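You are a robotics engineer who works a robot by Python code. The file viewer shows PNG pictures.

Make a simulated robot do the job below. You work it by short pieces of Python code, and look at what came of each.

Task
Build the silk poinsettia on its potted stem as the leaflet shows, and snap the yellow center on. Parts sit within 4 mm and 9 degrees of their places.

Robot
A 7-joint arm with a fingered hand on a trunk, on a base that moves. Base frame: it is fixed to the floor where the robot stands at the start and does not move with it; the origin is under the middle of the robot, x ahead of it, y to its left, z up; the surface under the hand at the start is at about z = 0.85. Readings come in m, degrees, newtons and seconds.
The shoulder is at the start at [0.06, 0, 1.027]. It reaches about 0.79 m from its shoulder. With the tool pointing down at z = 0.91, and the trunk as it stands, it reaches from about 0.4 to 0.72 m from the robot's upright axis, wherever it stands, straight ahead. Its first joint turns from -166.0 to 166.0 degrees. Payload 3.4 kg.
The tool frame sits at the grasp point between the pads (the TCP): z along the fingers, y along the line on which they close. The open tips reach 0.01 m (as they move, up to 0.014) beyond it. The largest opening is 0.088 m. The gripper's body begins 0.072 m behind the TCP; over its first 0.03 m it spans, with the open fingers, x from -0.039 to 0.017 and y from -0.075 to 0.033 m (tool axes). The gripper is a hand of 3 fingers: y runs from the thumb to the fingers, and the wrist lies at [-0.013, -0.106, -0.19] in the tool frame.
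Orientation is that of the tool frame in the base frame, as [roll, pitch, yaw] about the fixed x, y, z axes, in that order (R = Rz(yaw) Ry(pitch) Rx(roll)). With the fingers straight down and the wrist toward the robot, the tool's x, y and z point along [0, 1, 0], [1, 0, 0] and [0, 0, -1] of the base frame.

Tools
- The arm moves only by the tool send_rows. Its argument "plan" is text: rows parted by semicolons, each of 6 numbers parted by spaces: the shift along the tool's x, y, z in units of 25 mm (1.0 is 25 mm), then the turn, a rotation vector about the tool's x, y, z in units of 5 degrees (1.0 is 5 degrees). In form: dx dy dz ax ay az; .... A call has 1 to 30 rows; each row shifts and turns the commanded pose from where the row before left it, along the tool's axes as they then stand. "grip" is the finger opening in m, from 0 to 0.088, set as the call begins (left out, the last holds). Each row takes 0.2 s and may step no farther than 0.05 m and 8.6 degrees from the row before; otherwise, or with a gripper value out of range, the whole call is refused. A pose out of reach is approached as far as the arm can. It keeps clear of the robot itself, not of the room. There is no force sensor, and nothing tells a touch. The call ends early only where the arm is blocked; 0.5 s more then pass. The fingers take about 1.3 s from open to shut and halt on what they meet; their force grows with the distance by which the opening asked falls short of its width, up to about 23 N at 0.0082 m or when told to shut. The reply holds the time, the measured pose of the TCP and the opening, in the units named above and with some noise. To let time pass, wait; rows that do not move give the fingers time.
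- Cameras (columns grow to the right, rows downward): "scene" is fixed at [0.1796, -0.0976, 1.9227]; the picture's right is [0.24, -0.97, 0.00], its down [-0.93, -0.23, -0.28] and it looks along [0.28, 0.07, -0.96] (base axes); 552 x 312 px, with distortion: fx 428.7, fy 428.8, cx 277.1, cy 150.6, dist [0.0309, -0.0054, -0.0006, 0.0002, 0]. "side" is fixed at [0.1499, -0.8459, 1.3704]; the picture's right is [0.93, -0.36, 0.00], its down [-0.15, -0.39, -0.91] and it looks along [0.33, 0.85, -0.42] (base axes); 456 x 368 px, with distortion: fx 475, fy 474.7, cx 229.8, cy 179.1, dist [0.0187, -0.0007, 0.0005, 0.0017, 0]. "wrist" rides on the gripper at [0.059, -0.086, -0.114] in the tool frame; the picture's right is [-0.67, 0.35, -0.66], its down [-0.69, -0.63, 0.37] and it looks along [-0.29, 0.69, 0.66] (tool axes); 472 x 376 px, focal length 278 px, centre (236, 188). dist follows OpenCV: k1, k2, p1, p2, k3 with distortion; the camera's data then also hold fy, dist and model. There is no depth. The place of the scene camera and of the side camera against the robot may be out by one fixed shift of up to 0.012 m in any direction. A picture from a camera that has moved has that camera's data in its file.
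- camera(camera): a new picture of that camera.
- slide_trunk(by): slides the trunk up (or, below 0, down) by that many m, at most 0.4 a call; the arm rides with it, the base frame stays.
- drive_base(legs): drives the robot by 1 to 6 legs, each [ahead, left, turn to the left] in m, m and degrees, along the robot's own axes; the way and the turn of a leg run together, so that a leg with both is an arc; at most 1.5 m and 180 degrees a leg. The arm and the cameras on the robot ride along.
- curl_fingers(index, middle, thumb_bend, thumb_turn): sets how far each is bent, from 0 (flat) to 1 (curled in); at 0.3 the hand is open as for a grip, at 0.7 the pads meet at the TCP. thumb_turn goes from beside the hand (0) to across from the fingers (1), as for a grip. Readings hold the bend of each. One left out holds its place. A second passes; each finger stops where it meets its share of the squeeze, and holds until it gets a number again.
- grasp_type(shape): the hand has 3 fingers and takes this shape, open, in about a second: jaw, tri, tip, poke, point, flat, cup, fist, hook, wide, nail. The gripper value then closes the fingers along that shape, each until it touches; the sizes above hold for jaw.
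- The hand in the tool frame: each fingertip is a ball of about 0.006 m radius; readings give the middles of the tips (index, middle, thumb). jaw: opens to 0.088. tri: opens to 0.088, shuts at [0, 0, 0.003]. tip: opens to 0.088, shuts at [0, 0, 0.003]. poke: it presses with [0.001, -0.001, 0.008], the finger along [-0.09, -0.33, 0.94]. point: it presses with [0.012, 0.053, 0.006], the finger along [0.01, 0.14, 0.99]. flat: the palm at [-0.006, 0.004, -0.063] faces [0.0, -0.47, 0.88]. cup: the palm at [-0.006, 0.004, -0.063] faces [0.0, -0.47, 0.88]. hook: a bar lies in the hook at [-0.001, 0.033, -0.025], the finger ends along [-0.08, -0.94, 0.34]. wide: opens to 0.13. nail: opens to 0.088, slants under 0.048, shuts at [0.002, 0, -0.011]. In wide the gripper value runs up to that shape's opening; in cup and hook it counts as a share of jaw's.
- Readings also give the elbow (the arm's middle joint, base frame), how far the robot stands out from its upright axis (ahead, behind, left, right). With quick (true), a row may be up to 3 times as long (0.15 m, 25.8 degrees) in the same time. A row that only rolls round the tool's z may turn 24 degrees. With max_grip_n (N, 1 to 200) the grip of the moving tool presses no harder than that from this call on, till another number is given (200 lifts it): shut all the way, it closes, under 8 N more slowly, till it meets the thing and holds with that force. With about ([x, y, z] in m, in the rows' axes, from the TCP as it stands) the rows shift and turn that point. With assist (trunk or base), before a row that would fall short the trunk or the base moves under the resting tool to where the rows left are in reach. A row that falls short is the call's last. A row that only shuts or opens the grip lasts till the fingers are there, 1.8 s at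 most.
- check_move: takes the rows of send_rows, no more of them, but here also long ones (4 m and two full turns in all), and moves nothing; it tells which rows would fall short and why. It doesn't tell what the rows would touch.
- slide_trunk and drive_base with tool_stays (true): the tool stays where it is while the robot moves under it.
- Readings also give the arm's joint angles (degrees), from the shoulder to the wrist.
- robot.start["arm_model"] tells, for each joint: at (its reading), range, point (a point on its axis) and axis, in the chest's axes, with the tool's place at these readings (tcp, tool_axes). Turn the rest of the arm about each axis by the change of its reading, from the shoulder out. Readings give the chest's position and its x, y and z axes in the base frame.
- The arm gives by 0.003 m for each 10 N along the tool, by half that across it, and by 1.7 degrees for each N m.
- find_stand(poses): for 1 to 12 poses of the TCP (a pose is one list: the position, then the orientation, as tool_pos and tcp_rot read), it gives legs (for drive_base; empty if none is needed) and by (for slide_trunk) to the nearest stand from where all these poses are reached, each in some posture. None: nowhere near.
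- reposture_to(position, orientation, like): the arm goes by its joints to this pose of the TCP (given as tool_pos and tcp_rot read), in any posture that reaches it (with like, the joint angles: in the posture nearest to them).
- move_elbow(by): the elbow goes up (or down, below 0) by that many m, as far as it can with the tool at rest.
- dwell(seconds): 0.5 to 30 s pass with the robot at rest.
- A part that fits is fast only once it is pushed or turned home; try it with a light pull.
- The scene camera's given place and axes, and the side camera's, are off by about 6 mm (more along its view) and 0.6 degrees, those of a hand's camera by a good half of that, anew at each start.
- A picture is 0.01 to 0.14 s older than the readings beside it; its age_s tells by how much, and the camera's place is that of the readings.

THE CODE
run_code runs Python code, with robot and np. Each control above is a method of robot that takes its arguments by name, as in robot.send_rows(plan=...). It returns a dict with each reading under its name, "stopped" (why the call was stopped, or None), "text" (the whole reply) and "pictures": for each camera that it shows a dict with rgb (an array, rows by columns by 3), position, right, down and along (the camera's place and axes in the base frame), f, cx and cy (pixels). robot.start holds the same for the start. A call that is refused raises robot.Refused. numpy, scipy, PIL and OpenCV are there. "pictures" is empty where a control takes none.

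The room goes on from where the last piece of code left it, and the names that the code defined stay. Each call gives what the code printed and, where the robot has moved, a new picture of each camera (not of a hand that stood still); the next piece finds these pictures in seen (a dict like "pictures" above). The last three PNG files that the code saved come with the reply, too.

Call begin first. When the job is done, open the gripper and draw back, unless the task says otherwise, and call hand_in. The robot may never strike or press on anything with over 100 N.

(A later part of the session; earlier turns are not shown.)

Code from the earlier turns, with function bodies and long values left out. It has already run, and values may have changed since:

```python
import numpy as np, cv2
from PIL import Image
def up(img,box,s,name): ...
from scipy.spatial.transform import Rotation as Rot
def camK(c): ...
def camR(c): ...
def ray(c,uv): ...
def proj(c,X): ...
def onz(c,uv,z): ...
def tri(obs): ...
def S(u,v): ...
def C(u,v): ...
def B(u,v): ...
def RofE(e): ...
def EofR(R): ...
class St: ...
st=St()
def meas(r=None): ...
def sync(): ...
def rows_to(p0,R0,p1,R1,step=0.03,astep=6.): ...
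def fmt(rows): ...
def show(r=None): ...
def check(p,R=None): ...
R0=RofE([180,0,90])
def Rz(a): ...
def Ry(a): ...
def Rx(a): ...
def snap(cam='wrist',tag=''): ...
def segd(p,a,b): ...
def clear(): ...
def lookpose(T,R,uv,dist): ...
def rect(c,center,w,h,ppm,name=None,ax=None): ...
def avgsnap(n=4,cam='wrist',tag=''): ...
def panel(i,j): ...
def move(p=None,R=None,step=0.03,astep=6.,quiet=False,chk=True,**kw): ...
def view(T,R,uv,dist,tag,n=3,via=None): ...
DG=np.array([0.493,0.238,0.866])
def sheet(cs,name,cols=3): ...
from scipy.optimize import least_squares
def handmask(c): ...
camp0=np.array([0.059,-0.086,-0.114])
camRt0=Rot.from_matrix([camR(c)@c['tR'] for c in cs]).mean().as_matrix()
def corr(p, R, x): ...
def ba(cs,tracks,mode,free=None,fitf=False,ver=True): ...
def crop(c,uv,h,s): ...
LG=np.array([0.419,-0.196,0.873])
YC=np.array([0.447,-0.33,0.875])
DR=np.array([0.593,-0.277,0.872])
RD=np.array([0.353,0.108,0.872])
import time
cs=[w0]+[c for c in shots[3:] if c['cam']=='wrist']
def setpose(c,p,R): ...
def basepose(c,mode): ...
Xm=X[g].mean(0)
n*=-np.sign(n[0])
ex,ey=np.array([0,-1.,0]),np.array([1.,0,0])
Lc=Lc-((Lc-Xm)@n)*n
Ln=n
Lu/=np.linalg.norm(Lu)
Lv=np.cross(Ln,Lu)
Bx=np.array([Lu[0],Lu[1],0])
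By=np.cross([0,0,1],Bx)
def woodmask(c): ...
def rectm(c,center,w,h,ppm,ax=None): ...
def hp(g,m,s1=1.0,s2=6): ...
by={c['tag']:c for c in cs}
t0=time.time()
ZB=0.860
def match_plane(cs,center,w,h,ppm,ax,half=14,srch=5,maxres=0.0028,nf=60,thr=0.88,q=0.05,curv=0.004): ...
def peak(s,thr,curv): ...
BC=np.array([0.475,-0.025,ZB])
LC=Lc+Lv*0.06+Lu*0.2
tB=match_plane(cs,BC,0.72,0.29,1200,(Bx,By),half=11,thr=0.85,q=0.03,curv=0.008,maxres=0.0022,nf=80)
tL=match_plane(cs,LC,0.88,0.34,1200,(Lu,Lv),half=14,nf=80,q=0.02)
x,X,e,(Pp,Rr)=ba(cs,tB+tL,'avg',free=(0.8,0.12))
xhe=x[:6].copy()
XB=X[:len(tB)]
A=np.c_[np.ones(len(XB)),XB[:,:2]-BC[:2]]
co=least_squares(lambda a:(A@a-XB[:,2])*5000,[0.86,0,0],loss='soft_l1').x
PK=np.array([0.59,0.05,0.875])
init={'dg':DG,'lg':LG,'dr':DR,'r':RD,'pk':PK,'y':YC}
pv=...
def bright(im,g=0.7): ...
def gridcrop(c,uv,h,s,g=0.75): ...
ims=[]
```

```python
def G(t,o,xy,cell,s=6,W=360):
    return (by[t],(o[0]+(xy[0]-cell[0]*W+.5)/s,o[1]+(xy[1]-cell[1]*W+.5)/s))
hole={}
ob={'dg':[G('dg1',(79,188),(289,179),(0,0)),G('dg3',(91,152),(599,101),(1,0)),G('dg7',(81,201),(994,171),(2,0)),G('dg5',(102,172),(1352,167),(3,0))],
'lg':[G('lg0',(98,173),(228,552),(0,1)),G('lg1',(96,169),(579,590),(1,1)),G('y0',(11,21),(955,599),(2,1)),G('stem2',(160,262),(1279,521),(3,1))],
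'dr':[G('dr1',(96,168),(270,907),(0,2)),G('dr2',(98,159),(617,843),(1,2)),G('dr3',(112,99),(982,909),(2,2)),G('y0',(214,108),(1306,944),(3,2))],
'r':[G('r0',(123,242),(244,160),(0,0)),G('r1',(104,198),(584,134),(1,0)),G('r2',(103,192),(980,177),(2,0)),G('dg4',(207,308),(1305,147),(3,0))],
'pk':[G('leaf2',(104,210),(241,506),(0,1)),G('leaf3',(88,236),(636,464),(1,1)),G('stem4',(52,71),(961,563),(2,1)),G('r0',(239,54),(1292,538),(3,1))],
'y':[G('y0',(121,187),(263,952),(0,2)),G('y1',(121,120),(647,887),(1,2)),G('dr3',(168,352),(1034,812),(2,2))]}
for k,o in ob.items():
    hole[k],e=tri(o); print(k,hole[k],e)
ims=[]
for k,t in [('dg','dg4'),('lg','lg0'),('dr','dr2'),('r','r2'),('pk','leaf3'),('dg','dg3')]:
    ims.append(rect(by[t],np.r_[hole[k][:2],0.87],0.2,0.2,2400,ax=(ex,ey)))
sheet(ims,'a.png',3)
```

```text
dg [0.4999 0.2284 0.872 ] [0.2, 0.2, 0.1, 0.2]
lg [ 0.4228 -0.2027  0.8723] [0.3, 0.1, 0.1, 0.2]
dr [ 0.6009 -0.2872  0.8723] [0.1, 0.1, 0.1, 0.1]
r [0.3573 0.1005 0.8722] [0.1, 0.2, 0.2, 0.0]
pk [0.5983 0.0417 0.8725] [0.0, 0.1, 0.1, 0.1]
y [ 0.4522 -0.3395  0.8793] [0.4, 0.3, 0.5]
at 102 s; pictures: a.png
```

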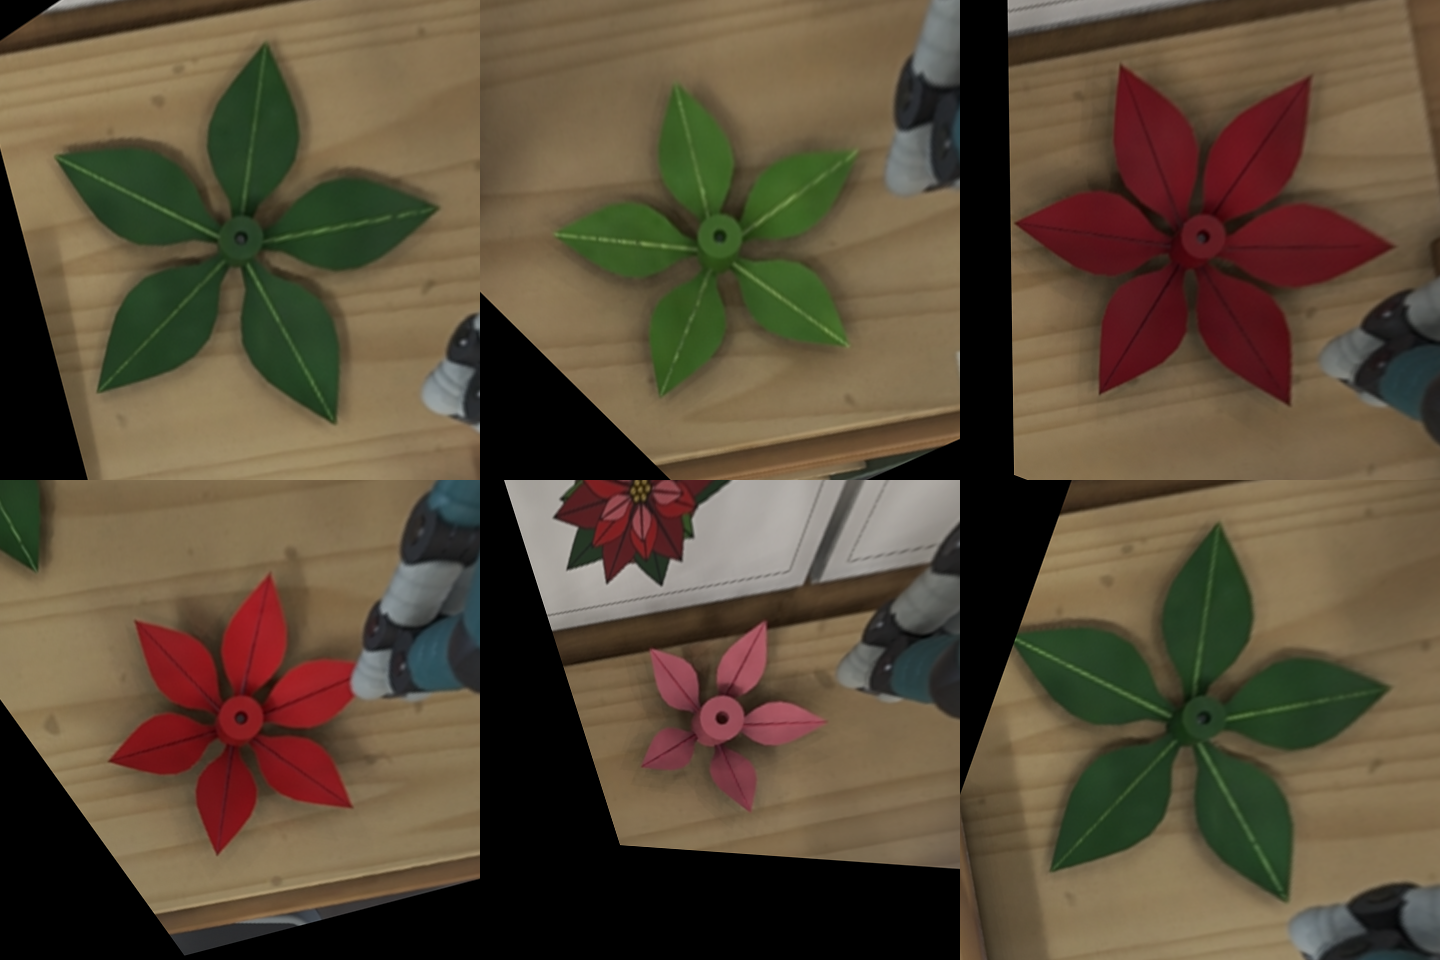

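```python
from scipy.ndimage import map_coordinates
from scipy.interpolate import PchipInterpolator
SK=np.array([0,0.1,0.2,0.3,0.4,0.5,0.6,0.7,0.8,0.9,1.0])
W0=np.array([0.25,0.35,0.65,0.88,1.0,0.98,0.88,0.7,0.5,0.27,0.02])
HH=0.0127; HR=0.009
# part frame: origin hub-bottom centre, z up.  shape: [z0,ztip,bow,Rtip,fold,w...]
mod={'dg':dict(n=5,yaw=-7.2,sh=np.r_[0.002,0.004,0,0.083,0,W0*0.019]),
'lg':dict(n=5,yaw=15.5,sh=np.r_[0.002,0.010,0,0.067,0,W0*0.0155]),
'dr':dict(n=6,yaw=-33,sh=np.r_[0.002,0.02,0,0.075,0,W0*0.017]),
'r':dict(n=6,yaw=-13,sh=np.r_[0.002,0.024,0,0.054,0,W0*0.013]),
'pk':dict(n=5,yaw=-16,sh=np.r_[0.002,0.024,0,0.037,0,W0*0.009])}
def leafpt(sh,s,side):
    w=np.interp(s,SK,sh[5:])*side
    return np.c_[HR+s*(sh[3]-HR),w,sh[0]+s*(sh[1]-sh[0])+4*s*(1-s)*sh[2]+np.abs(w)*sh[4]]
def modelpts(m,sh=None,ns=16,s0=0.08,hub=True):
    sh=m['sh'] if sh is None else sh
    s=np.linspace(s0,0.96,ns);Pq=[];Tq=[];kind=[]
    for i in range(m['n']):
        Rl=Rz(360*i/m['n'])
        for side in (1,-1):
            a=leafpt(sh,s,side);b=leafpt(sh,s+0.02,side)-leafpt(sh,s-0.02,side)
            Pq.append(a@Rl.T);Tq.append(-side*b@Rl.T);kind+=[i]*ns
    if hub:
        a=np.linspace(0,2*np.pi,28,endpoint=False)
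        for r,kk,aa in((HR,-1,a),(m.get('rh',0.0027),-2,a[::2])):
            Pq.append(np.c_[r*np.cos(aa),r*np.sin(aa),np.full(len(aa),m.get('h',HH))]);Tq.append(np.c_[-np.sin(aa),np.cos(aa),0*aa]);kind+=[kk]*len(aa)
    Tq=np.vstack(Tq);return np.vstack(Pq),Tq/np.linalg.norm(Tq,axis=1)[:,None],np.array(kind)
def pj(c,X):
    if 'dist' in c: return np.atleast_2d(proj(c,X))
    Xc=(X-c['position'])@np.array([c['right'],c['down'],c['along']]).T
    return Xc[:,:2]/Xc[:,2:]*c['f']+[c['cx'],c['cy']]
def lab(c):
    if 'lab' not in c: c['lab']=cv2.GaussianBlur(cv2.cvtColor(c['rgb'].astype('f4')/255,cv2.COLOR_RGB2Lab),(0,0),0.6)
    return c['lab']
def edges(c,X,Tn,rng,mask=None,ming=1.2):
    uv=pj(c,X);t=pj(c,X+Tn*1e-4)-uv;t/=np.linalg.norm(t,axis=1)[:,None];nn=np.c_[-t[:,1],t[:,0]]
    d=np.arange(-rng-0.5,rng+0.51,0.25);Lb=lab(c)
    prof=0
    for o in(-0.7,0,0.7):
        Q=uv[:,None]+nn[:,None]*d[None,:,None]+t[:,None]*o
        prof=prof+np.stack([map_coordinates(Lb[...,k],[Q[...,1],Q[...,0]],order=1,mode='nearest') for k in range(3)],-1)/3
    g=np.linalg.norm(prof[:,4:]-prof[:,:-4],axis=2);dd=d[2:-2]
    i=(g*np.exp(-0.5*(dd/(rng*1.2))**2)).argmax(1);ok=(i>0)&(i<len(dd)-1);i=np.clip(i,1,len(dd)-2);r=np.arange(len(i))
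    gm=g[r,i];wv=np.clip(g-0.6*gm[:,None],0,None)*(np.abs(dd[None]-dd[i][:,None])<1.6);off=(wv*dd).sum(1)/(wv.sum(1)+1e-9)
    H,W=Lb.shape[:2];ok&=(uv[:,0]>3)&(uv[:,0]<W-4)&(uv[:,1]>3)&(uv[:,1]<H-4)&(gm>ming)
    if mask is not None: ok&=mask[np.clip(uv[:,1].round().astype(int),0,H-1),np.clip(uv[:,0].round().astype(int),0,W-1)]>0
    return uv+nn*off[:,None],nn,ok,gm
def fitshape(k,views,rngs=(7,5,3,2,2,1.5)):
    m=mod[k]
    x=np.r_[hole[k][:2],m['yaw'],0,0,m['sh']] if 'x' not in m else m['x']
    def world(x):
        Pq,Tq,kind=modelpts(m,x[5:]);R=Rx(x[3])@Ry(x[4])@Rz(x[2]);return Pq@R.T+[x[0],x[1],0.8723-HH],Tq@R.T,kind
    x0=x.copy()
    for rng in rngs:
        X,Tn,kind=world(x);E=[edges(by[t],X,Tn,rng,handmask(by[t])) for t in views]
        if rng>3: E=[(q,nn,ok&(kind>=0),g) for q,nn,ok,g in E]
        def res(x):
            X=world(x)[0]
            return np.concatenate([(((pj(by[t],X)-q)*nn).sum(1))[ok] for t,(q,nn,ok,g) in zip(views,E)]+[np.diff(x[10:],2)*100,x[3:5]*1.0,[x[9]*3,x[7]*100]])
        s=least_squares(res,x,loss='cauchy',f_scale=max(0.3,rng/5),x_scale=np.r_[1e-3,1e-3,1,1,1,[1e-3]*4,0.1,[1e-3]*11]);x=s.x
    m['x']=x;m['sh']=x[5:];m['yaw']=x[2];m['p']=np.r_[x[:2],0.8723-HH]
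    print(k,x[:5],'z0,ztip,bow,R,fold',x[5:10],'w',np.round(x[10:]*1000,1),'med',np.median(np.abs(s.fun)))
    return world(x)[0]
def overlay(c,X,uv,h,s,col=(255,255,0),g=0.75,im=None):
    uv=np.round(uv); im=bright(crop(c,uv,h,s),g).copy() if im is None else im
    for q in (pj(c,np.atleast_2d(X))-uv+h)*s-0.5: cv2.circle(im,(int(q[0]*16),int(q[1]*16)),20,col,-1,cv2.LINE_AA,4)
    return im
ims=[]
for k in mod:
    X=fitshape(k,pv[k]); t=pv[k][1]; ims.append(overlay(by[t],X,proj(by[t],hole[k]),120,2))
sheet(ims,'a.png',3)
```

```text
dg [ 0.5001  0.2282 -7.6643  0.0419 -0.0265] z0,ztip,bow,R,fold [ 0.0025  0.0037 -0.0001  0.0801  0.1268] w [ 7.4  4.9 10.6 15.5 18.7 19.5 18.8 16.7 13.1  9.1  4.9] med 0.13747064388674482
lg [ 0.423  -0.2027 15.3238  0.052  -0.0279] z0,ztip,bow,R,fold [ 0.0026  0.0074 -0.0013  0.0633  0.2106] w [ 5.9  4.2  8.8 12.5 15.  15.7 15.1 13.6 10.8  7.7  4.3] med 0.1313535570811809
dr [  0.6011  -0.2872 -33.6283   0.0483   0.0917] z0,ztip,bow,R,fold [ 0.0027  0.013  -0.0006  0.071   0.1588] w [ 6.6  4.7  9.8 13.9 16.8 17.5 16.7 14.8 11.6  8.1  4.4] med 0.1814549500814746
r [  0.3575   0.1006 -10.6822  -0.0473  -0.1344] z0,ztip,bow,R,fold [ 0.0029  0.016  -0.0005  0.0528  0.1553] w [ 5.3  3.8  7.6 10.6 12.6 13.1 12.5 11.1  8.7  6.1  3.3] med 0.21249320479755762
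pk [  0.5985   0.0416 -22.2954   0.0584  -0.3178] z0,ztip,bow,R,fold [0.0024 0.0162 0.0005 0.0364 0.0636] w [4.5 2.8 5.4 7.4 8.7 9.  8.7 7.8 6.3 4.5 2.8] med 0.14089910842216447
at 102 s; pictures: a.png
```

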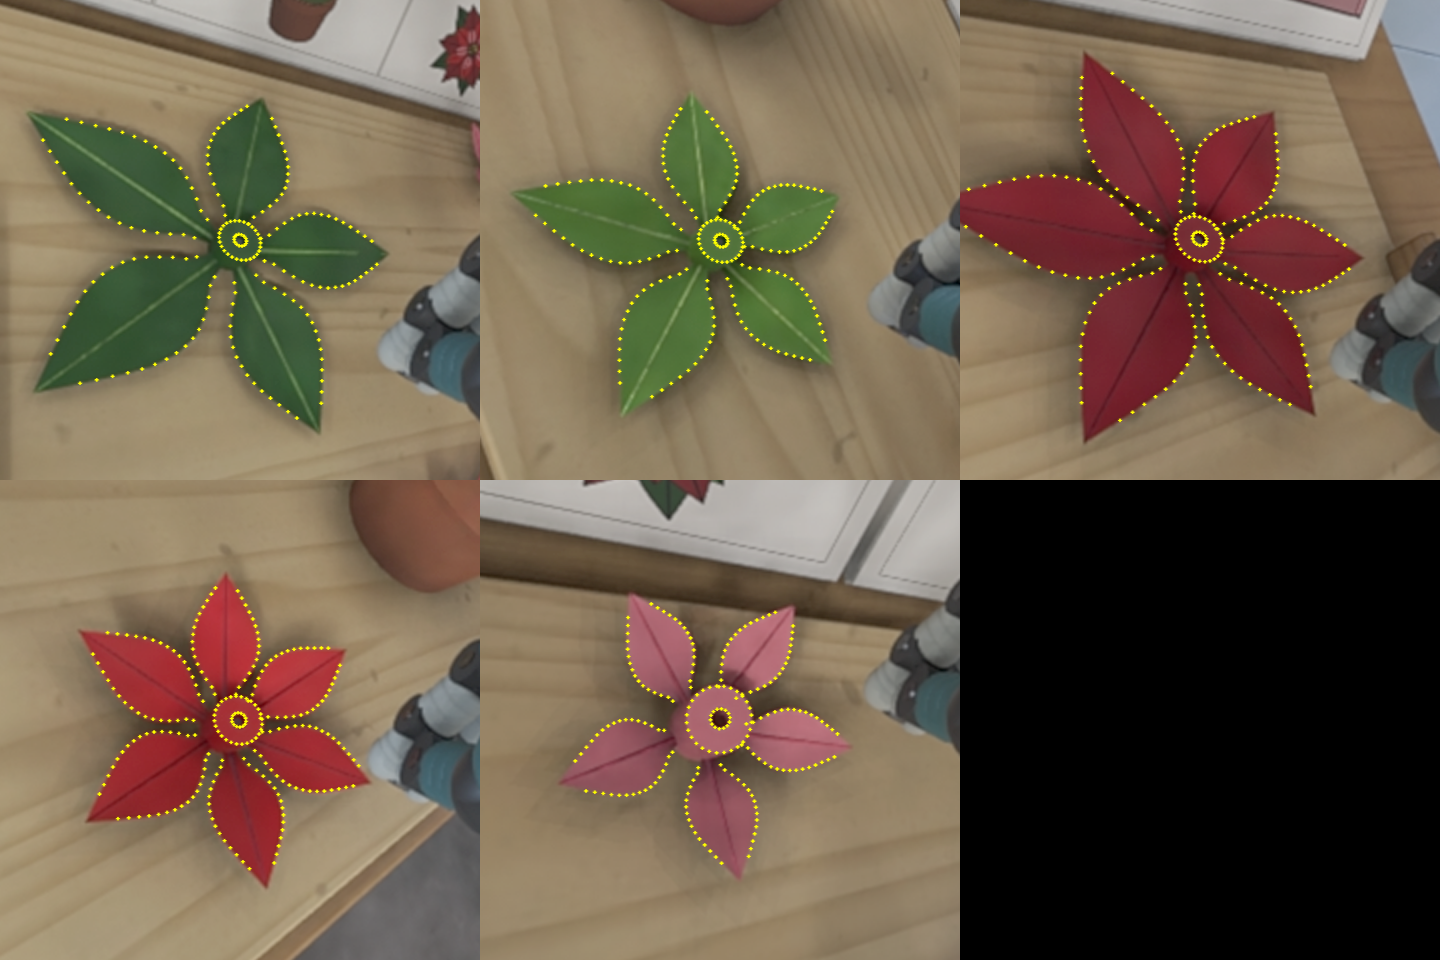

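```python
def cylpts(c,p0,ax,r,ts):
    out=[];T_=[]
    for t in ts:
        C_=p0+ax*t; v=c['position']-C_; v=v-ax*(v@ax); d=np.linalg.norm(v); v/=d; s=np.cross(ax,v); k=r/d
        for sg in(1,-1): out.append(C_+r*(k*v+sg*np.sqrt(1-k*k)*s)); T_.append(ax*sg)
    return np.array(out),np.array(T_)
sv=['stem0','stem1','stem2','stem3','stem4']
tip,e=tri([(by['stem0'],(100+480/7,195+174/7)),(by['stem1'],(100+(981-560)/7,195+229/7)),(by['stem2'],(100+455/7,195+(681-560)/7)),(by['stem3'],(100+(1067-560)/7,195+(650-560)/7))]);print(tip,e)
col,e=tri([(by['stem0'],(100+168/7,195+362/7)),(by['stem1'],(100+(673-560)/7,195+404/7)),(by['stem2'],(100+150/7,195+(879-560)/7)),(by['stem3'],(100+(756-560)/7,195+(847-560)/7))]);print(col,e)
x=np.r_[tip[:2],0,0,0.0023]
ts=np.linspace(-0.06,-0.005,20)
def axis(x): a=np.array([x[2],x[3],1]);return a/np.linalg.norm(a)
for rng in(2,1.5,1.5):
    E=[edges(by[t],*cylpts(by[t],np.r_[x[:2],tip[2]],axis(x),x[4],ts),rng) for t in sv]
    def res(x): return np.concatenate([((pj(by[t],cylpts(by[t],np.r_[x[:2],tip[2]],axis(x),x[4],ts)[0])-q)*nn).sum(1)[ok] for t,(q,nn,ok,g) in zip(sv,E)])
    s=least_squares(res,x,loss='cauchy',f_scale=0.3,x_scale=1e-3);x=s.x;print(x*1000,np.median(np.abs(s.fun)))
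STEM=np.r_[x[:2],tip[2]];SAX=axis(x);SR=x[4]
a=np.linspace(0,2*np.pi,24,endpoint=False);circ=np.c_[np.cos(a),np.sin(a),0*a]
ims=[]
for t in ['stem4','stem1','r1','dg5']:
    c=by[t];X=np.vstack([cylpts(c,STEM,SAX,SR,ts)[0],[STEM],np.r_[STEM[:2],col[2]]+circ*0.009])
    ims.append(overlay(c,X,proj(c,STEM-[0,0,0.04 if t[0]=='s' else 0.07]),50,6,col=(255,0,0)))
sheet(ims,'a.png',2); up(by['stem4']['rgb'],(150,120,190,160),20,'b.png')
```

```text
[ 0.45   -0.0453  1.0792] [0.1, 0.2, 0.3, 0.2]
[ 0.4498 -0.0453  1.004 ] [0.2, 0.2, 0.2, 0.1]
[449.702  -45.2962  -0.8103  -0.9436   2.4817] 0.18197283608980733
[449.6668 -45.2652  -1.0275  -0.5909   2.4633] 0.19141860476356093
[449.6716 -45.2681  -1.0852  -0.5669   2.4675] 0.18978123315288933
at 102 s; pictures: a.png, b.png
```

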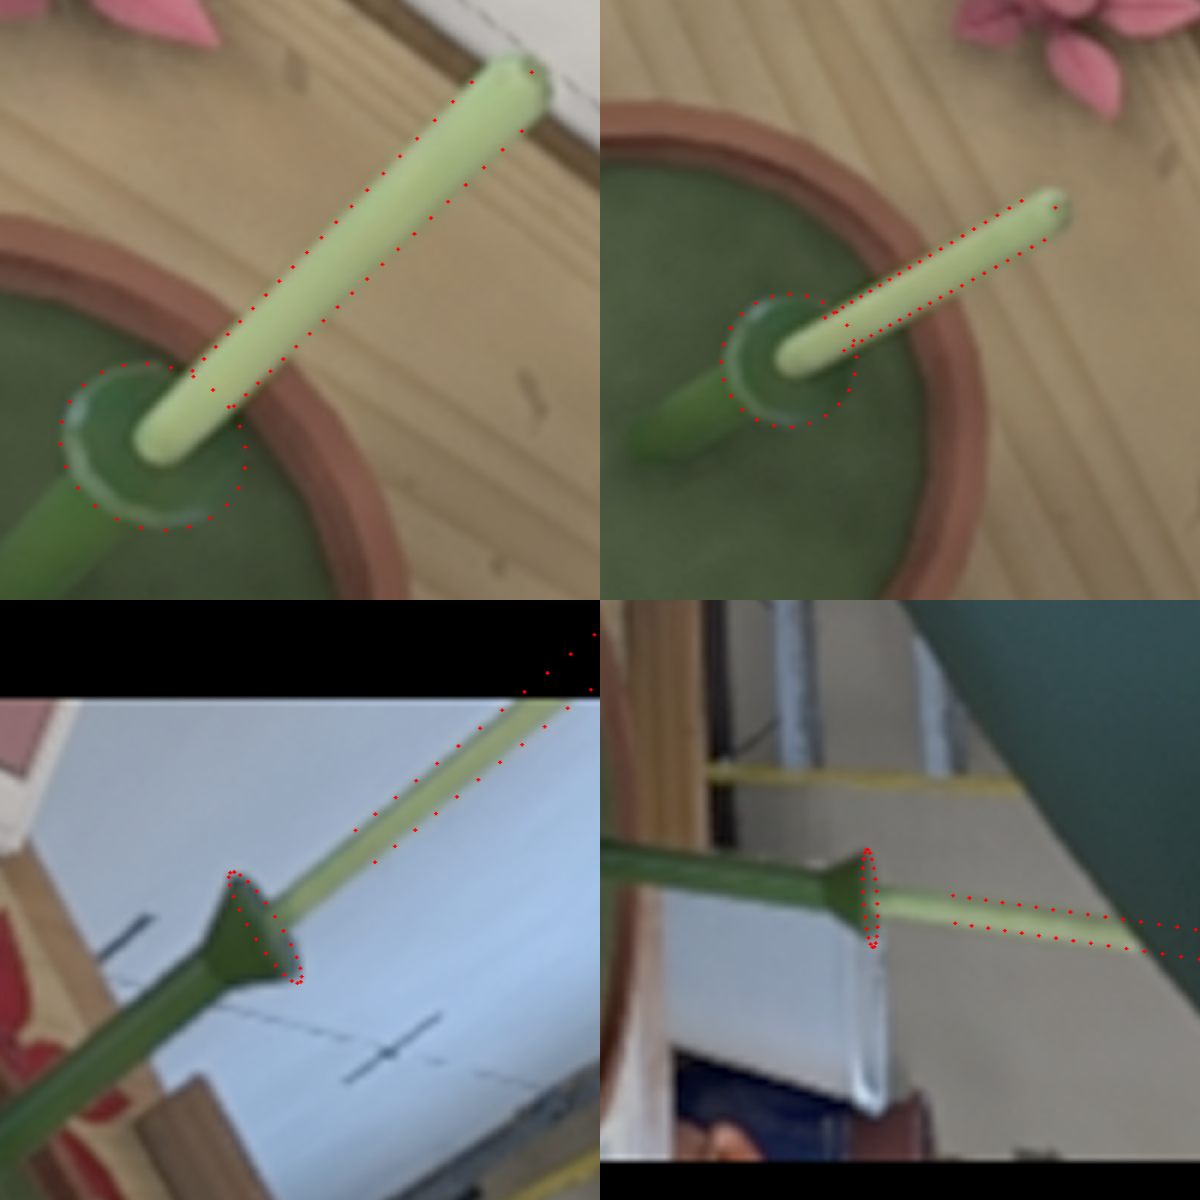

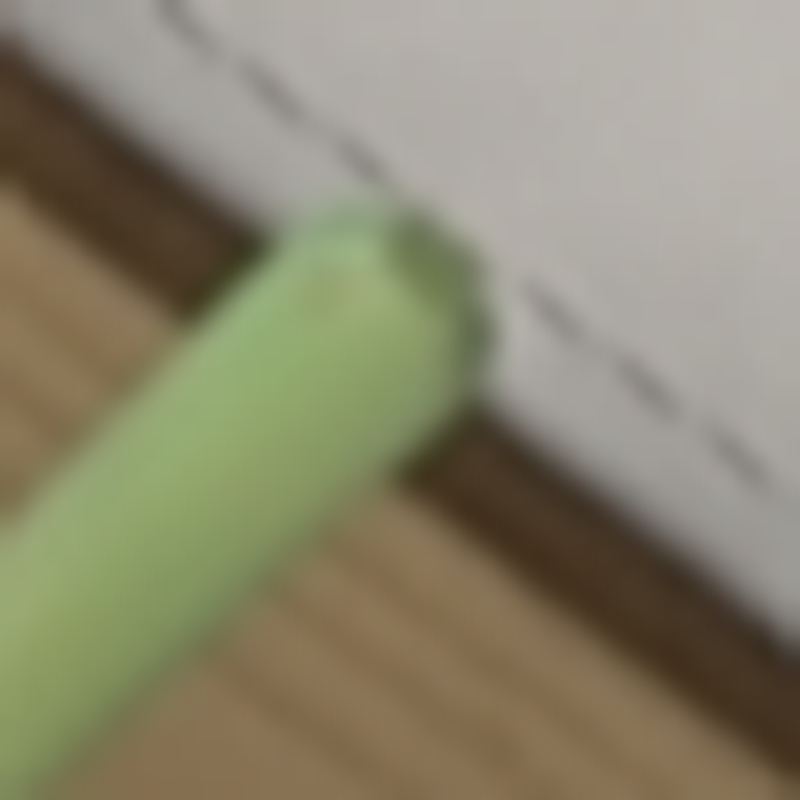

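```python
t0=time.time()
BC=np.array([0.475,-0.025,0.8596])
maps=[]
for cen,w,h,ax in [(LC,0.88,0.34,(Lu,Lv)),(BC,0.72,0.29,(Bx,By))]:
    num=0;den=0;ppm=1200
    for c in cs:
        g,m,r=rectm(c,cen,w,h,ppm,ax); m=m&(r<0.003)
        wt=cv2.GaussianBlur(cv2.erode(m.astype('u1'),np.ones((7,7),'u1')).astype('f4'),(0,0),2)*m/np.maximum(r,0.0009)**3
        wt=np.where(m,wt,0)
        num=num+hp(g,m,0.8,6)*wt;den=den+wt
    M=(num/(den+1)).astype('f4'); ok=den>2e7
    H,W=M.shape; gx,gy=np.meshgrid((np.arange(W)-W/2+.5)/ppm,-(np.arange(H)-H/2+.5)/ppm)
    if ax[0] is Lu: ok&=(cen[2]+gy*Lv[2]>0.868)
    maps.append(dict(cen=cen,w=w,h=h,ax=ax,M=M,ok=ok))
Image.fromarray(np.clip(128+maps[0]['M']*maps[0]['ok']*200,0,255).astype('u1')).save('a.png');Image.fromarray(np.clip(128+maps[1]['M']*maps[1]['ok']*1000,0,255).astype('u1')).save('b.png')
for mp,half,q in zip(maps,(13,11),(0.01,0.01)):
    ok=cv2.erode(mp['ok'].astype('u1'),np.ones((2*half+3,)*2,'u1'),borderValue=0); b=half+10; ok[:b]=0;ok[-b:]=0;ok[:,:b]=0;ok[:,-b:]=0
    mp['half']=half; mp['pts']=cv2.goodFeaturesToTrack(mp['M'],500,q,half*1.1,mask=ok,blockSize=half)[:,0].astype(int); print(len(mp['pts']))
def locate(c,ver=True,iters=2):
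    p0,Rr0=corr(*basepose(c,'avg'),xhe); setpose(c,p0,Rr0); x=np.zeros(6)
    for it in range(iters):
        srch=8 if it==0 else 3; X=[];UV=[];A=[];nn=[]
        for mp in maps:
            g,m,r=rectm(c,mp['cen'],mp['w'],mp['h'],1200,mp['ax']); m&=r<0.0032; half=mp['half']
            G_=hp(g,m,0.8,6); ok=cv2.erode(m.astype('u1'),np.ones((2*half+5,)*2,'u1'),borderValue=0); H,W=m.shape;u,v=mp['ax'];k=0
            def toX(x,y): return mp['cen']+(x-W/2+.5)/1200*u-(y-H/2+.5)/1200*v
            for px,py in mp['pts']:
                if not ok[py,px]: continue
                s=cv2.matchTemplate(G_[py-half-srch:py+half+srch+1,px-half-srch:px+half+srch+1],mp['M'][py-half:py+half+1,px-half:px+half+1],cv2.TM_CCOEFF_NORMED)
                dd=peak(s,0.8,0.006)
                if dd is None: continue
                X.append(toX(px,py));UV.append(toX(px+dd[0]-srch,py+dd[1]-srch));k+=1
                A.append(1.0 if u is Lu else 0.6)
            nn.append(k)
        if len(X)<3: c['loc']=None; print('no features'); return c
        X=np.array(X);UV=pj(c,np.array(UV));A=np.array(A)
        def res(x):
            p,R=corr(p0,Rr0,x);Xc=(X-p)@R.T
            return np.r_[((Xc[:,:2]/Xc[:,2:]*278.1+[236,188]-UV)*A[:,None]).ravel()/0.12,x[:3]/0.7,x[3:]/0.1]
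        s=least_squares(res,x,loss='soft_l1',f_scale=1.5);x=s.x; setpose(c,*corr(p0,Rr0,x))
    cov=np.linalg.inv(s.jac.T@s.jac); c['loc']=x
    if ver: print('loc n',nn,'dx',np.round(x,2),'med px %.2f'%(np.median(np.abs(s.fun[:-6]))*0.12),'sd',np.round(np.sqrt(np.diag(cov)),2))
    return c
for t in ['stem0','stem1','stem2','stem4','dg3','r1']:
    c=dict(by[t]); locate(c); q=by[t]['tp']
    a=camR(by[t])@(q-by[t]['position']); print('   shift at TCP mm',np.round((c['position']+camR(c).T@a-q)*1000,2))
print(time.time()-t0)
```

```text
175
192
loc n [76, 14] dx [ 0.34  0.34 -1.09  0.    0.04 -0.05] med px 0.04 sd [0.21 0.23 0.09 0.03 0.02 0.01]
   shift at TCP mm [ 0.08 -0.04  0.2 ]
loc n [86, 30] dx [ 0.99  0.5   0.14 -0.05  0.04  0.02] med px 0.05 sd [0.22 0.15 0.05 0.02 0.03 0.01]
   shift at TCP mm [-0.11 -0.07  0.12]
loc n [46, 15] dx [ 0.22 -0.42 -0.69  0.03 -0.04 -0.08] med px 0.05 sd [0.26 0.31 0.14 0.03 0.03 0.02]
   shift at TCP mm [-0.11  0.16 -0.02]
loc n [58, 16] dx [ 0.14  0.29 -0.55 -0.03  0.02 -0.07] med px 0.03 sd [0.17 0.19 0.08 0.03 0.02 0.01]
   shift at TCP mm [-0.06 -0.09 -0.03]
loc n [3, 24] dx [ 0.29 -0.31  0.78 -0.04 -0.02 -0.08] med px 0.08 sd [0.31 0.21 0.12 0.04 0.06 0.03]
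   shift at TCP mm [-0.11 -0.05 -0.05]
loc n [0, 25] dx [ 0.01 -0.03  0.32  0.03  0.05  0.02] med px 0.05 sd [0.29 0.24 0.22 0.04 0.06 0.05]
   shift at TCP mm [ 0.   -0.36 -0.18]
16.35192561149597
at 102 s; pictures: a.png, b.png
```

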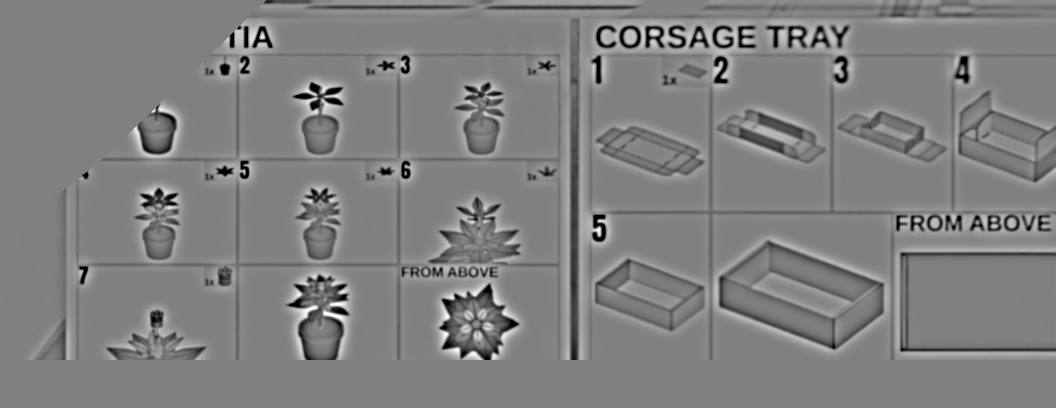

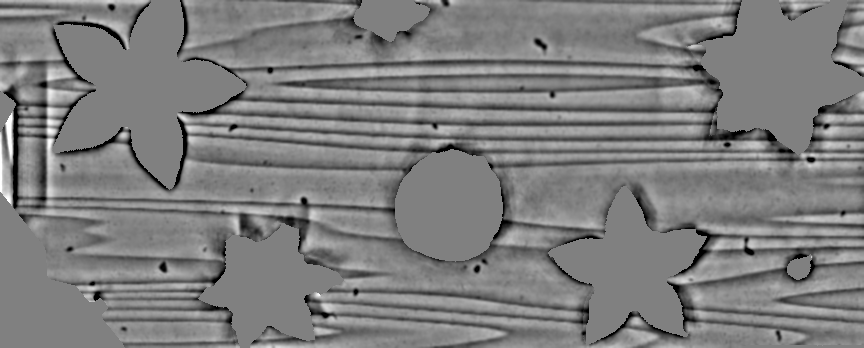

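```python
Z='0 0 0 0 0 0'
def grip(w,n=3,**kw):
    r=robot.send_rows(plan='; '.join([Z]*n),grip=w,**kw); st.last=r
    print('grip',w,'->',r['grip_width'],r['bend'],r['fingertips'],r['stopped']); return r
def truetool(c):
    # tool pose from located camera
    Rc=Rot.from_rotvec(np.radians(xhe[3:])).as_matrix()@camRt0; pc=camp0+camRt0.T@(xhe[:3]/1000)
    R=camR(c).T@Rc; return c['position']-R@pc,R
def ball(c,C_,r,n=24):
    v=C_-c['position'];v/=np.linalg.norm(v);a=np.cross(v,[0,0,1.]);a/=np.linalg.norm(a);b=np.cross(v,a);t=np.linspace(0,2*np.pi,n,endpoint=False)
    return C_+r*(np.cos(t)[:,None]*a+np.sin(t)[:,None]*b)
ims=[]
for shp in ['jaw','tri','tip']:
    st.last=robot.grasp_type(shape=shp)
    for w in (0.034,0.018):
        grip(w,6); c=avgsnap(2,tag=shp+str(w)); locate(c); p,R=truetool(c)
        X=np.vstack([ball(c,p+R@t,0.006) for t in c['tips']]+[p+(circ*0.009+[-0.002,0,-0.002])@R.T])
        ims.append(overlay(c,X,(225,250),70,3.4))
sheet([ims[i] for i in (0,2,4,1,3,5)],'a.png',3); show()
```

```text
grip 0.034 -> 0.0324 [0.54, 0.55, 0.56, 1.0] [[0.0051, 0.0227, 0.004], [-0.0086, 0.0229, 0.0027], [0.0, -0.0241, 0.0032]] None
loc n [46, 16] dx [ 0.82  0.61 -0.09 -0.07 -0.07  0.02] med px 0.05 sd [0.11 0.22 0.1  0.04 0.01 0.01]
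grip 0.018 -> 0.0194 [0.62, 0.61, 0.61, 1.0] [[0.0047, 0.0152, 0.0026], [-0.0097, 0.0159, 0.0021], [0.0, -0.0164, 0.0023]] None
loc n [46, 17] dx [ 0.89  0.55 -0.16 -0.06 -0.06  0.02] med px 0.05 sd [0.11 0.21 0.09 0.03 0.01 0.01]
grip 0.034 -> 0.0342 [0.54, 0.55, 0.55, 1.0] [[0.0063, 0.0231, 0.0025], [-0.0072, 0.023, 0.0027], [0.0, -0.0238, 0.0023]] None
loc n [46, 16] dx [ 0.92  0.48 -0.19 -0.04 -0.06  0.02] med px 0.05 sd [0.11 0.21 0.09 0.03 0.01 0.01]
grip 0.018 -> 0.018 [0.63, 0.62, 0.62, 1.0] [[0.0067, 0.0141, 0.0033], [-0.0071, 0.0151, 0.0028], [-0.0001, -0.016, 0.0027]] None
loc n [46, 17] dx [ 0.86  0.63 -0.12 -0.07 -0.06  0.02] med px 0.05 sd [0.11 0.22 0.1  0.04 0.01 0.01]
grip 0.034 -> 0.0341 [0.54, 0.93, 0.55, 1.0] [[0.0004, 0.0232, 0.0036], [-0.007, -0.0027, -0.0397], [-0.0001, -0.0238, 0.002]] None
loc n [46, 17] dx [ 0.93  0.48 -0.2  -0.04 -0.05  0.02] med px 0.05 sd [0.11 0.21 0.09 0.03 0.01 0.01]
grip 0.018 -> 0.0181 [0.61, 0.93, 0.62, 1.0] [[-0.0004, 0.0148, 0.0025], [-0.007, -0.0027, -0.0397], [-0.0002, -0.0157, 0.0019]] None
loc n [46, 18] dx [ 0.88  0.55 -0.15 -0.06 -0.06  0.02] med px 0.05 sd [0.1  0.21 0.09 0.03 0.01 0.01]
pos [0.422, 0.1737, 0.9988] rot [-179.9, -0.1, 89.8] grip 0.0181 stopped None q [62.9, 29.5, 108.6, 121.0, -67.1, 56.7, 75.5]
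at 118 s; pictures: scene, wrist, side, a.png
```

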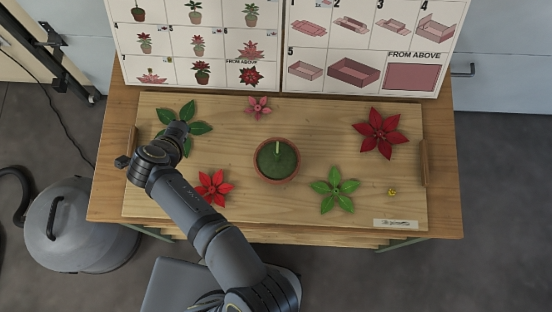

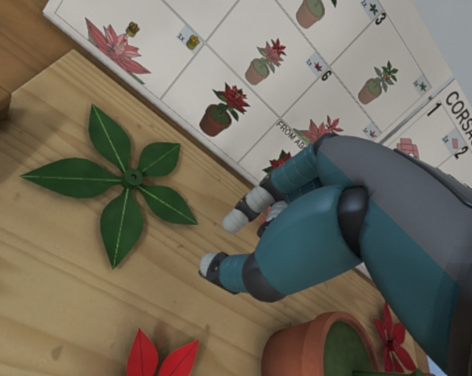

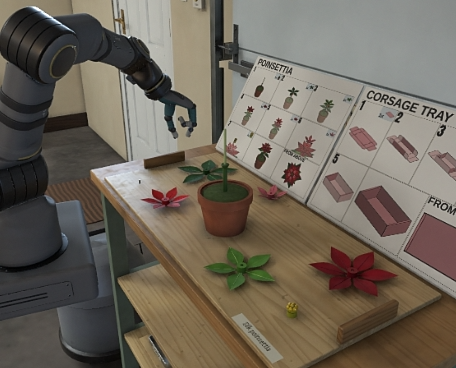

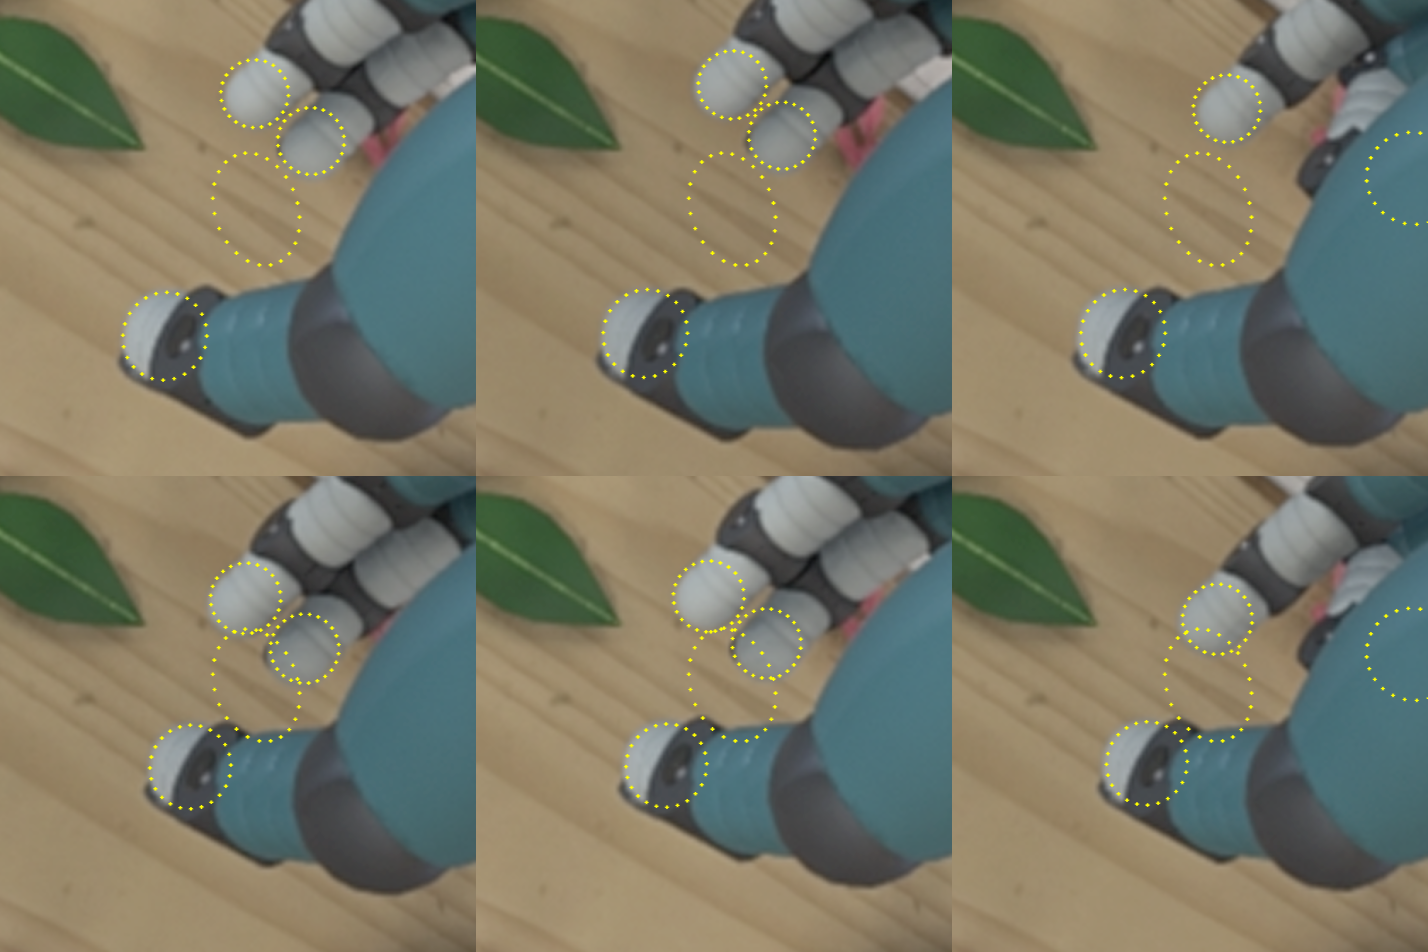

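```python
st.last=robot.grasp_type(shape='tri'); grip(0.03,5)
def look(tag='',n=2,ver=False,wait=0.5):
    if wait: st.last=robot.dwell(seconds=wait)
    c=avgsnap(n,tag=tag); locate(c,ver=ver); c['Tp'],c['TR']=truetool(c); return c
def rv(R): return np.degrees(Rot.from_matrix(R).as_rotvec())
def servo(p,R,tol=0.0004,n=4,tag='sv'):
    for i in range(n+1):
        c=look(tag); e=p-c['Tp']; er=R@c['TR'].T
        print(' servo err mm',np.round(e*1000,2),'deg',np.round(rv(er),2))
        if (np.abs(e).max()<tol and np.abs(rv(er)).max()<0.4) or i==n: return c
        move(st.p+e,er@st.R if np.abs(rv(er)).max()>0.25 else st.R,quiet=True)
m=mod['dg']; Rg=Rz(m['yaw'])@R0
pg=m['p']+[0,0,0.0095+0.0027]-Rg@np.array([0,0.0005,0])
move(pg+[0,0,0.04],Rg)
c=servo(pg+[0,0,0.04],Rg); clear(); show()
for d in [(0.001,0,0),(0.001,0,0),(-0.001,0,0),(-0.001,0,0),(0,0.001,0),(0,-0.001,0),(0,0,-0.002)]:
    move(st.p+d,quiet=True); c2=look(); print(d,np.round((c2['Tp']-c['Tp'])*1000,2),np.round((c2['tp']-c['tp'])*1000,2),np.round((c2['p_raw']-c['p_raw'])*1000,2)); c=c2
```

```text
grip 0.03 -> 0.0307 [0.56, 0.56, 0.56, 1.0] [[0.007, 0.0208, 0.0027], [-0.0078, 0.0212, 0.0032], [0.0002, -0.0231, 0.0031]] None
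err mm [ 0.6  3.4 -2.1] deg [-0.1   0.01 -0.04] pos [0.5002, 0.2316, 0.9097] rot [-180.0, 0.1, 82.3] grip 0.0308 stopped None q [14.0, 39.7, 62.5, 102.2, -81.8, 57.0, 91.9]
 servo err mm [-2.18 -2.49  1.43] deg [0.05 0.09 0.  ]
 servo err mm [ 0.16 -0.22  0.07] deg [0.04 0.06 0.01]
wrist [0.392  0.2297 1.1024] elbow [ 0.2407 -0.0183  1.2209] forearm-stem 0.216 hand-stem 0.276
pos [0.4987, 0.2281, 0.9124] rot [-180.0, 0.1, 82.3] grip 0.0308 stopped None q [14.9, 38.9, 62.9, 103.1, -81.4, 56.7, 91.8]
(0.001, 0, 0) [ 1.3  -1.    0.73] [-0.4 -0.3 -0.3] [ 0.8 -2.   1.2]
(0.001, 0, 0) [ 0.   -0.01 -0.06] [0. 0. 0.] [-0.1  0.   0. ]
(-0.001, 0, 0) [-0.03  0.    0.07] [0.  0.1 0. ] [0. 0. 0.]
(-0.001, 0, 0) [-0.92  0.09 -0.17] [ 0.5 -0.7  0.3] [ 0.5  1.3 -0.9]
(0, 0.001, 0) [-0.06  0.2   0.03] [-0.1  0.1  0. ] [0.  0.1 0. ]
(0, -0.001, 0) [ 0.   -0.02  0.01] [0. 0. 0.] [0. 0. 0.]
(0, 0, -0.002) [-0.91 -0.41 -2.48] [-0.8 -0.4 -2.6] [-1.2 -2.1 -2.4]
at 131 s; pictures: scene, wrist, side
```

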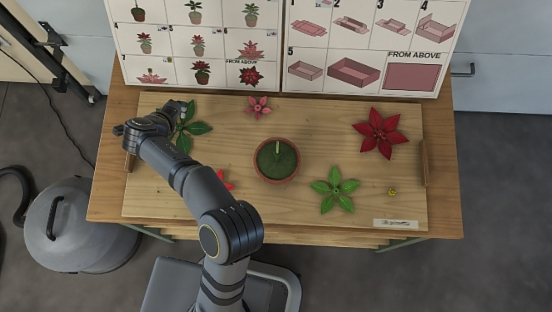

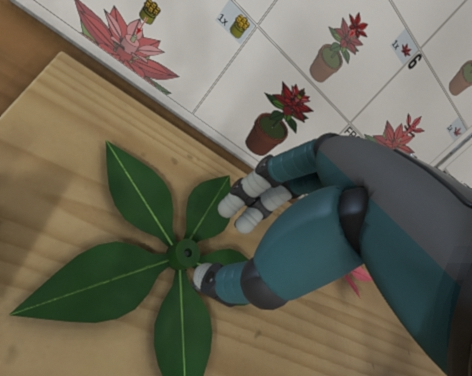

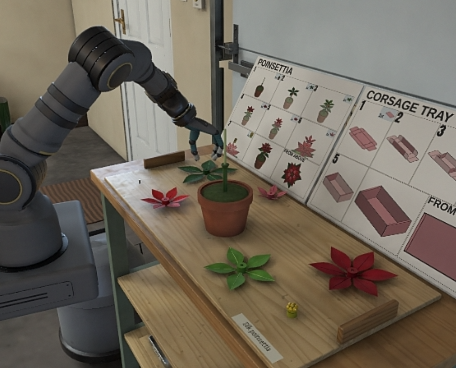

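```python
def trunk(by_):
    r=robot.slide_trunk(by=by_); st.last=r; st.p=st.p+[0,0,by_]
    if r['stopped']: print('TRUNK',r['text'][:300])
    return r
for d in [0.02,0.02,-0.01,-0.002,-0.002,-0.001,-0.005,-0.02]:
    t1=st.last['time_s']; r=trunk(d); t2=r['time_s']; c2=look(); print(d,'dt %.1f'%(t2-t1),np.round((c2['Tp']-c['Tp'])*1000,2),np.round(rv(c2['TR']@c['TR'].T),2),np.round((c2['tp']-c['tp'])*1000,2),st.last['joint angles'],st.last['chest position']); c=c2
print(r['text'])
```

```text
0.02 dt 0.8 [ 0.1  -0.37 19.71] [-0.01 -0.    0.  ] [-0.1 -0.7 21.6] [15.4, 39.1, 63.3, 103.5, -81.9, 56.7, 92.1] [0.0004, 0.0007, 1.0469]
0.02 dt 1.1 [ 0.01 -0.01 19.92] [ 0.   -0.    0.03] [ 0.4  0.7 18.4] [15.4, 39.2, 63.3, 103.5, -82.0, 56.8, 92.1] [0.0006, 0.0014, 1.0661]
-0.01 dt 0.8 [ 0.11 -0.26 -9.68] [ 0.02 -0.    0.  ] [ 0.3 -0.9 -9.2] [15.4, 39.3, 63.3, 103.6, -82.1, 56.7, 92.2] [0.0008, 0.0011, 1.0568]
-0.002 dt 0.7 [ 0.01  0.41 -1.62] [-0.02  0.02 -0.02] [-0.2  0.5 -2.3] [15.2, 39.4, 63.0, 103.6, -82.3, 56.6, 92.5] [0.0008, 0.0011, 1.0568]
-0.002 dt 0.5 [ 0.11 -0.22 -2.5 ] [ 0.01 -0.01  0.  ] [-0.4  0.1 -1.2] [15.3, 39.2, 63.1, 103.5, -82.1, 56.6, 92.2] [0.0001, 0.0017, 1.0534]
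-0.001 dt 0.8 [-0.06  0.4  -0.88] [-0.02  0.01 -0.01] [ 1.   0.6 -1.7] [15.1, 39.3, 63.0, 103.5, -82.2, 56.6, 92.4] [0.0001, 0.0017, 1.0534]
-0.005 dt 0.7 [ 0.05 -0.27 -4.99] [ 0.01 -0.01  0.01] [-0.5 -0.8 -5.1] [15.1, 39.3, 62.9, 103.6, -82.1, 56.5, 92.4] [0.0003, 0.001, 1.0486]
-0.02 dt 0.8 [ -0.25   0.5  -20.01] [0.01 0.03 0.  ] [  0.9   0.8 -20.1] [15.0, 39.5, 62.9, 103.6, -82.4, 56.6, 92.6] [0.0003, 0.0015, 1.0285]
time_s: 141.0
tool_pos: [0.4995, 0.2272, 0.9106]
tcp_rot: [-180.0, 0.1, 82.3]
grip_width: 0.0308
shape: tri
bend: [0.56, 0.56, 0.56, 1.0]
fingertips: [[0.007, 0.0208, 0.0027], [-0.0078, 0.0212, 0.0032], [0.0002, -0.0231, 0.0031]]
joint angles: [15.0, 39.4, 62.9, 103.6, -82.3, 56.6, 92.5]
elbow: [0.2384, -0.0161, 1.222]
trunk travel left (down, up): [-0.5, 0.09]
robot x, y, heading: [0.0012, 0.0049, 0.1]
stands out: [0.55, 0.245, 0.319, 0.237]
chest position: [0.0003, 0.0015, 1.0283]
chest axes: [[1.0, 0.0, 0.0002], [0.0, 1.0, -0.0008], [-0.0002, 0.0008, 1.0]]
at 142 s; pictures: scene, wrist, side
```

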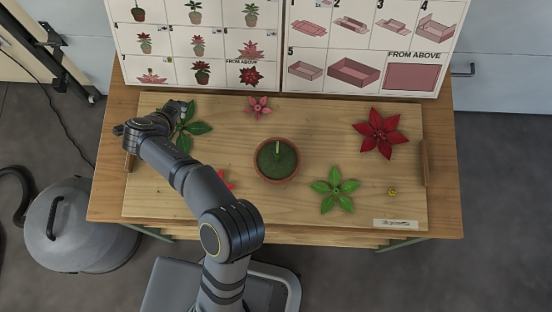

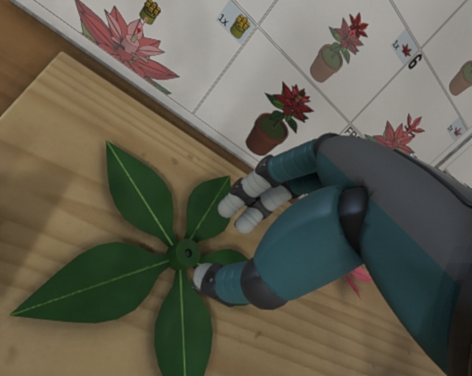

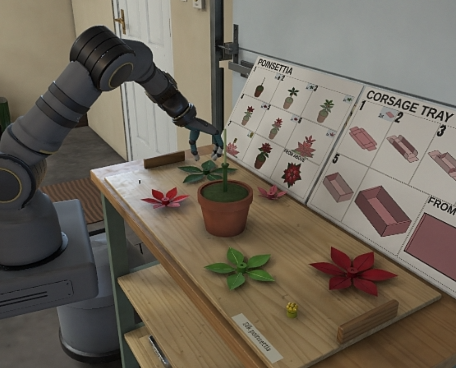

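```python
move(st.p+[0,0,-0.022],quiet=True)
c=servo(pg+[0,0,0.014],Rg,tol=0.0005,n=5)
trunk(pg[2]-c['Tp'][2]); c=look('pre'); print((c['Tp']-pg)*1000)
def worldmodel(m,p,R):
    X,Tn,kind=modelpts(m); return X@R.T+p,Tn@R.T,kind
X=np.vstack([worldmodel(m,m['p'],Rz(m['yaw']))[0]]+[ball(c,c['Tp']+c['TR']@t,0.006) for t in c['tips']])
Image.fromarray(np.hstack([overlay(c,X,(215,255),70,5),bright(crop(c,(215,255),70,5))])).save('a.png')
```

```text
servo err mm [ 1.12  1.86 -1.83] deg [0.01 0.09 0.02]
 servo err mm [-0.21 -0.81  0.01] deg [0.03 0.09 0.01]
 servo err mm [-0.28 -0.55 -0.66] deg [0.03 0.05 0.03]
 servo err mm [-0.29 -0.56 -0.61] deg [0.03 0.06 0.02]
 servo err mm [ 0.34  0.89 -0.1 ] deg [0.03 0.07 0.03]
 servo err mm [0.37 0.23 0.51] deg [0.03 0.1  0.01]
[-0.0636  0.4194  1.9758]
at 149 s; pictures: scene, wrist, side, a.png
```

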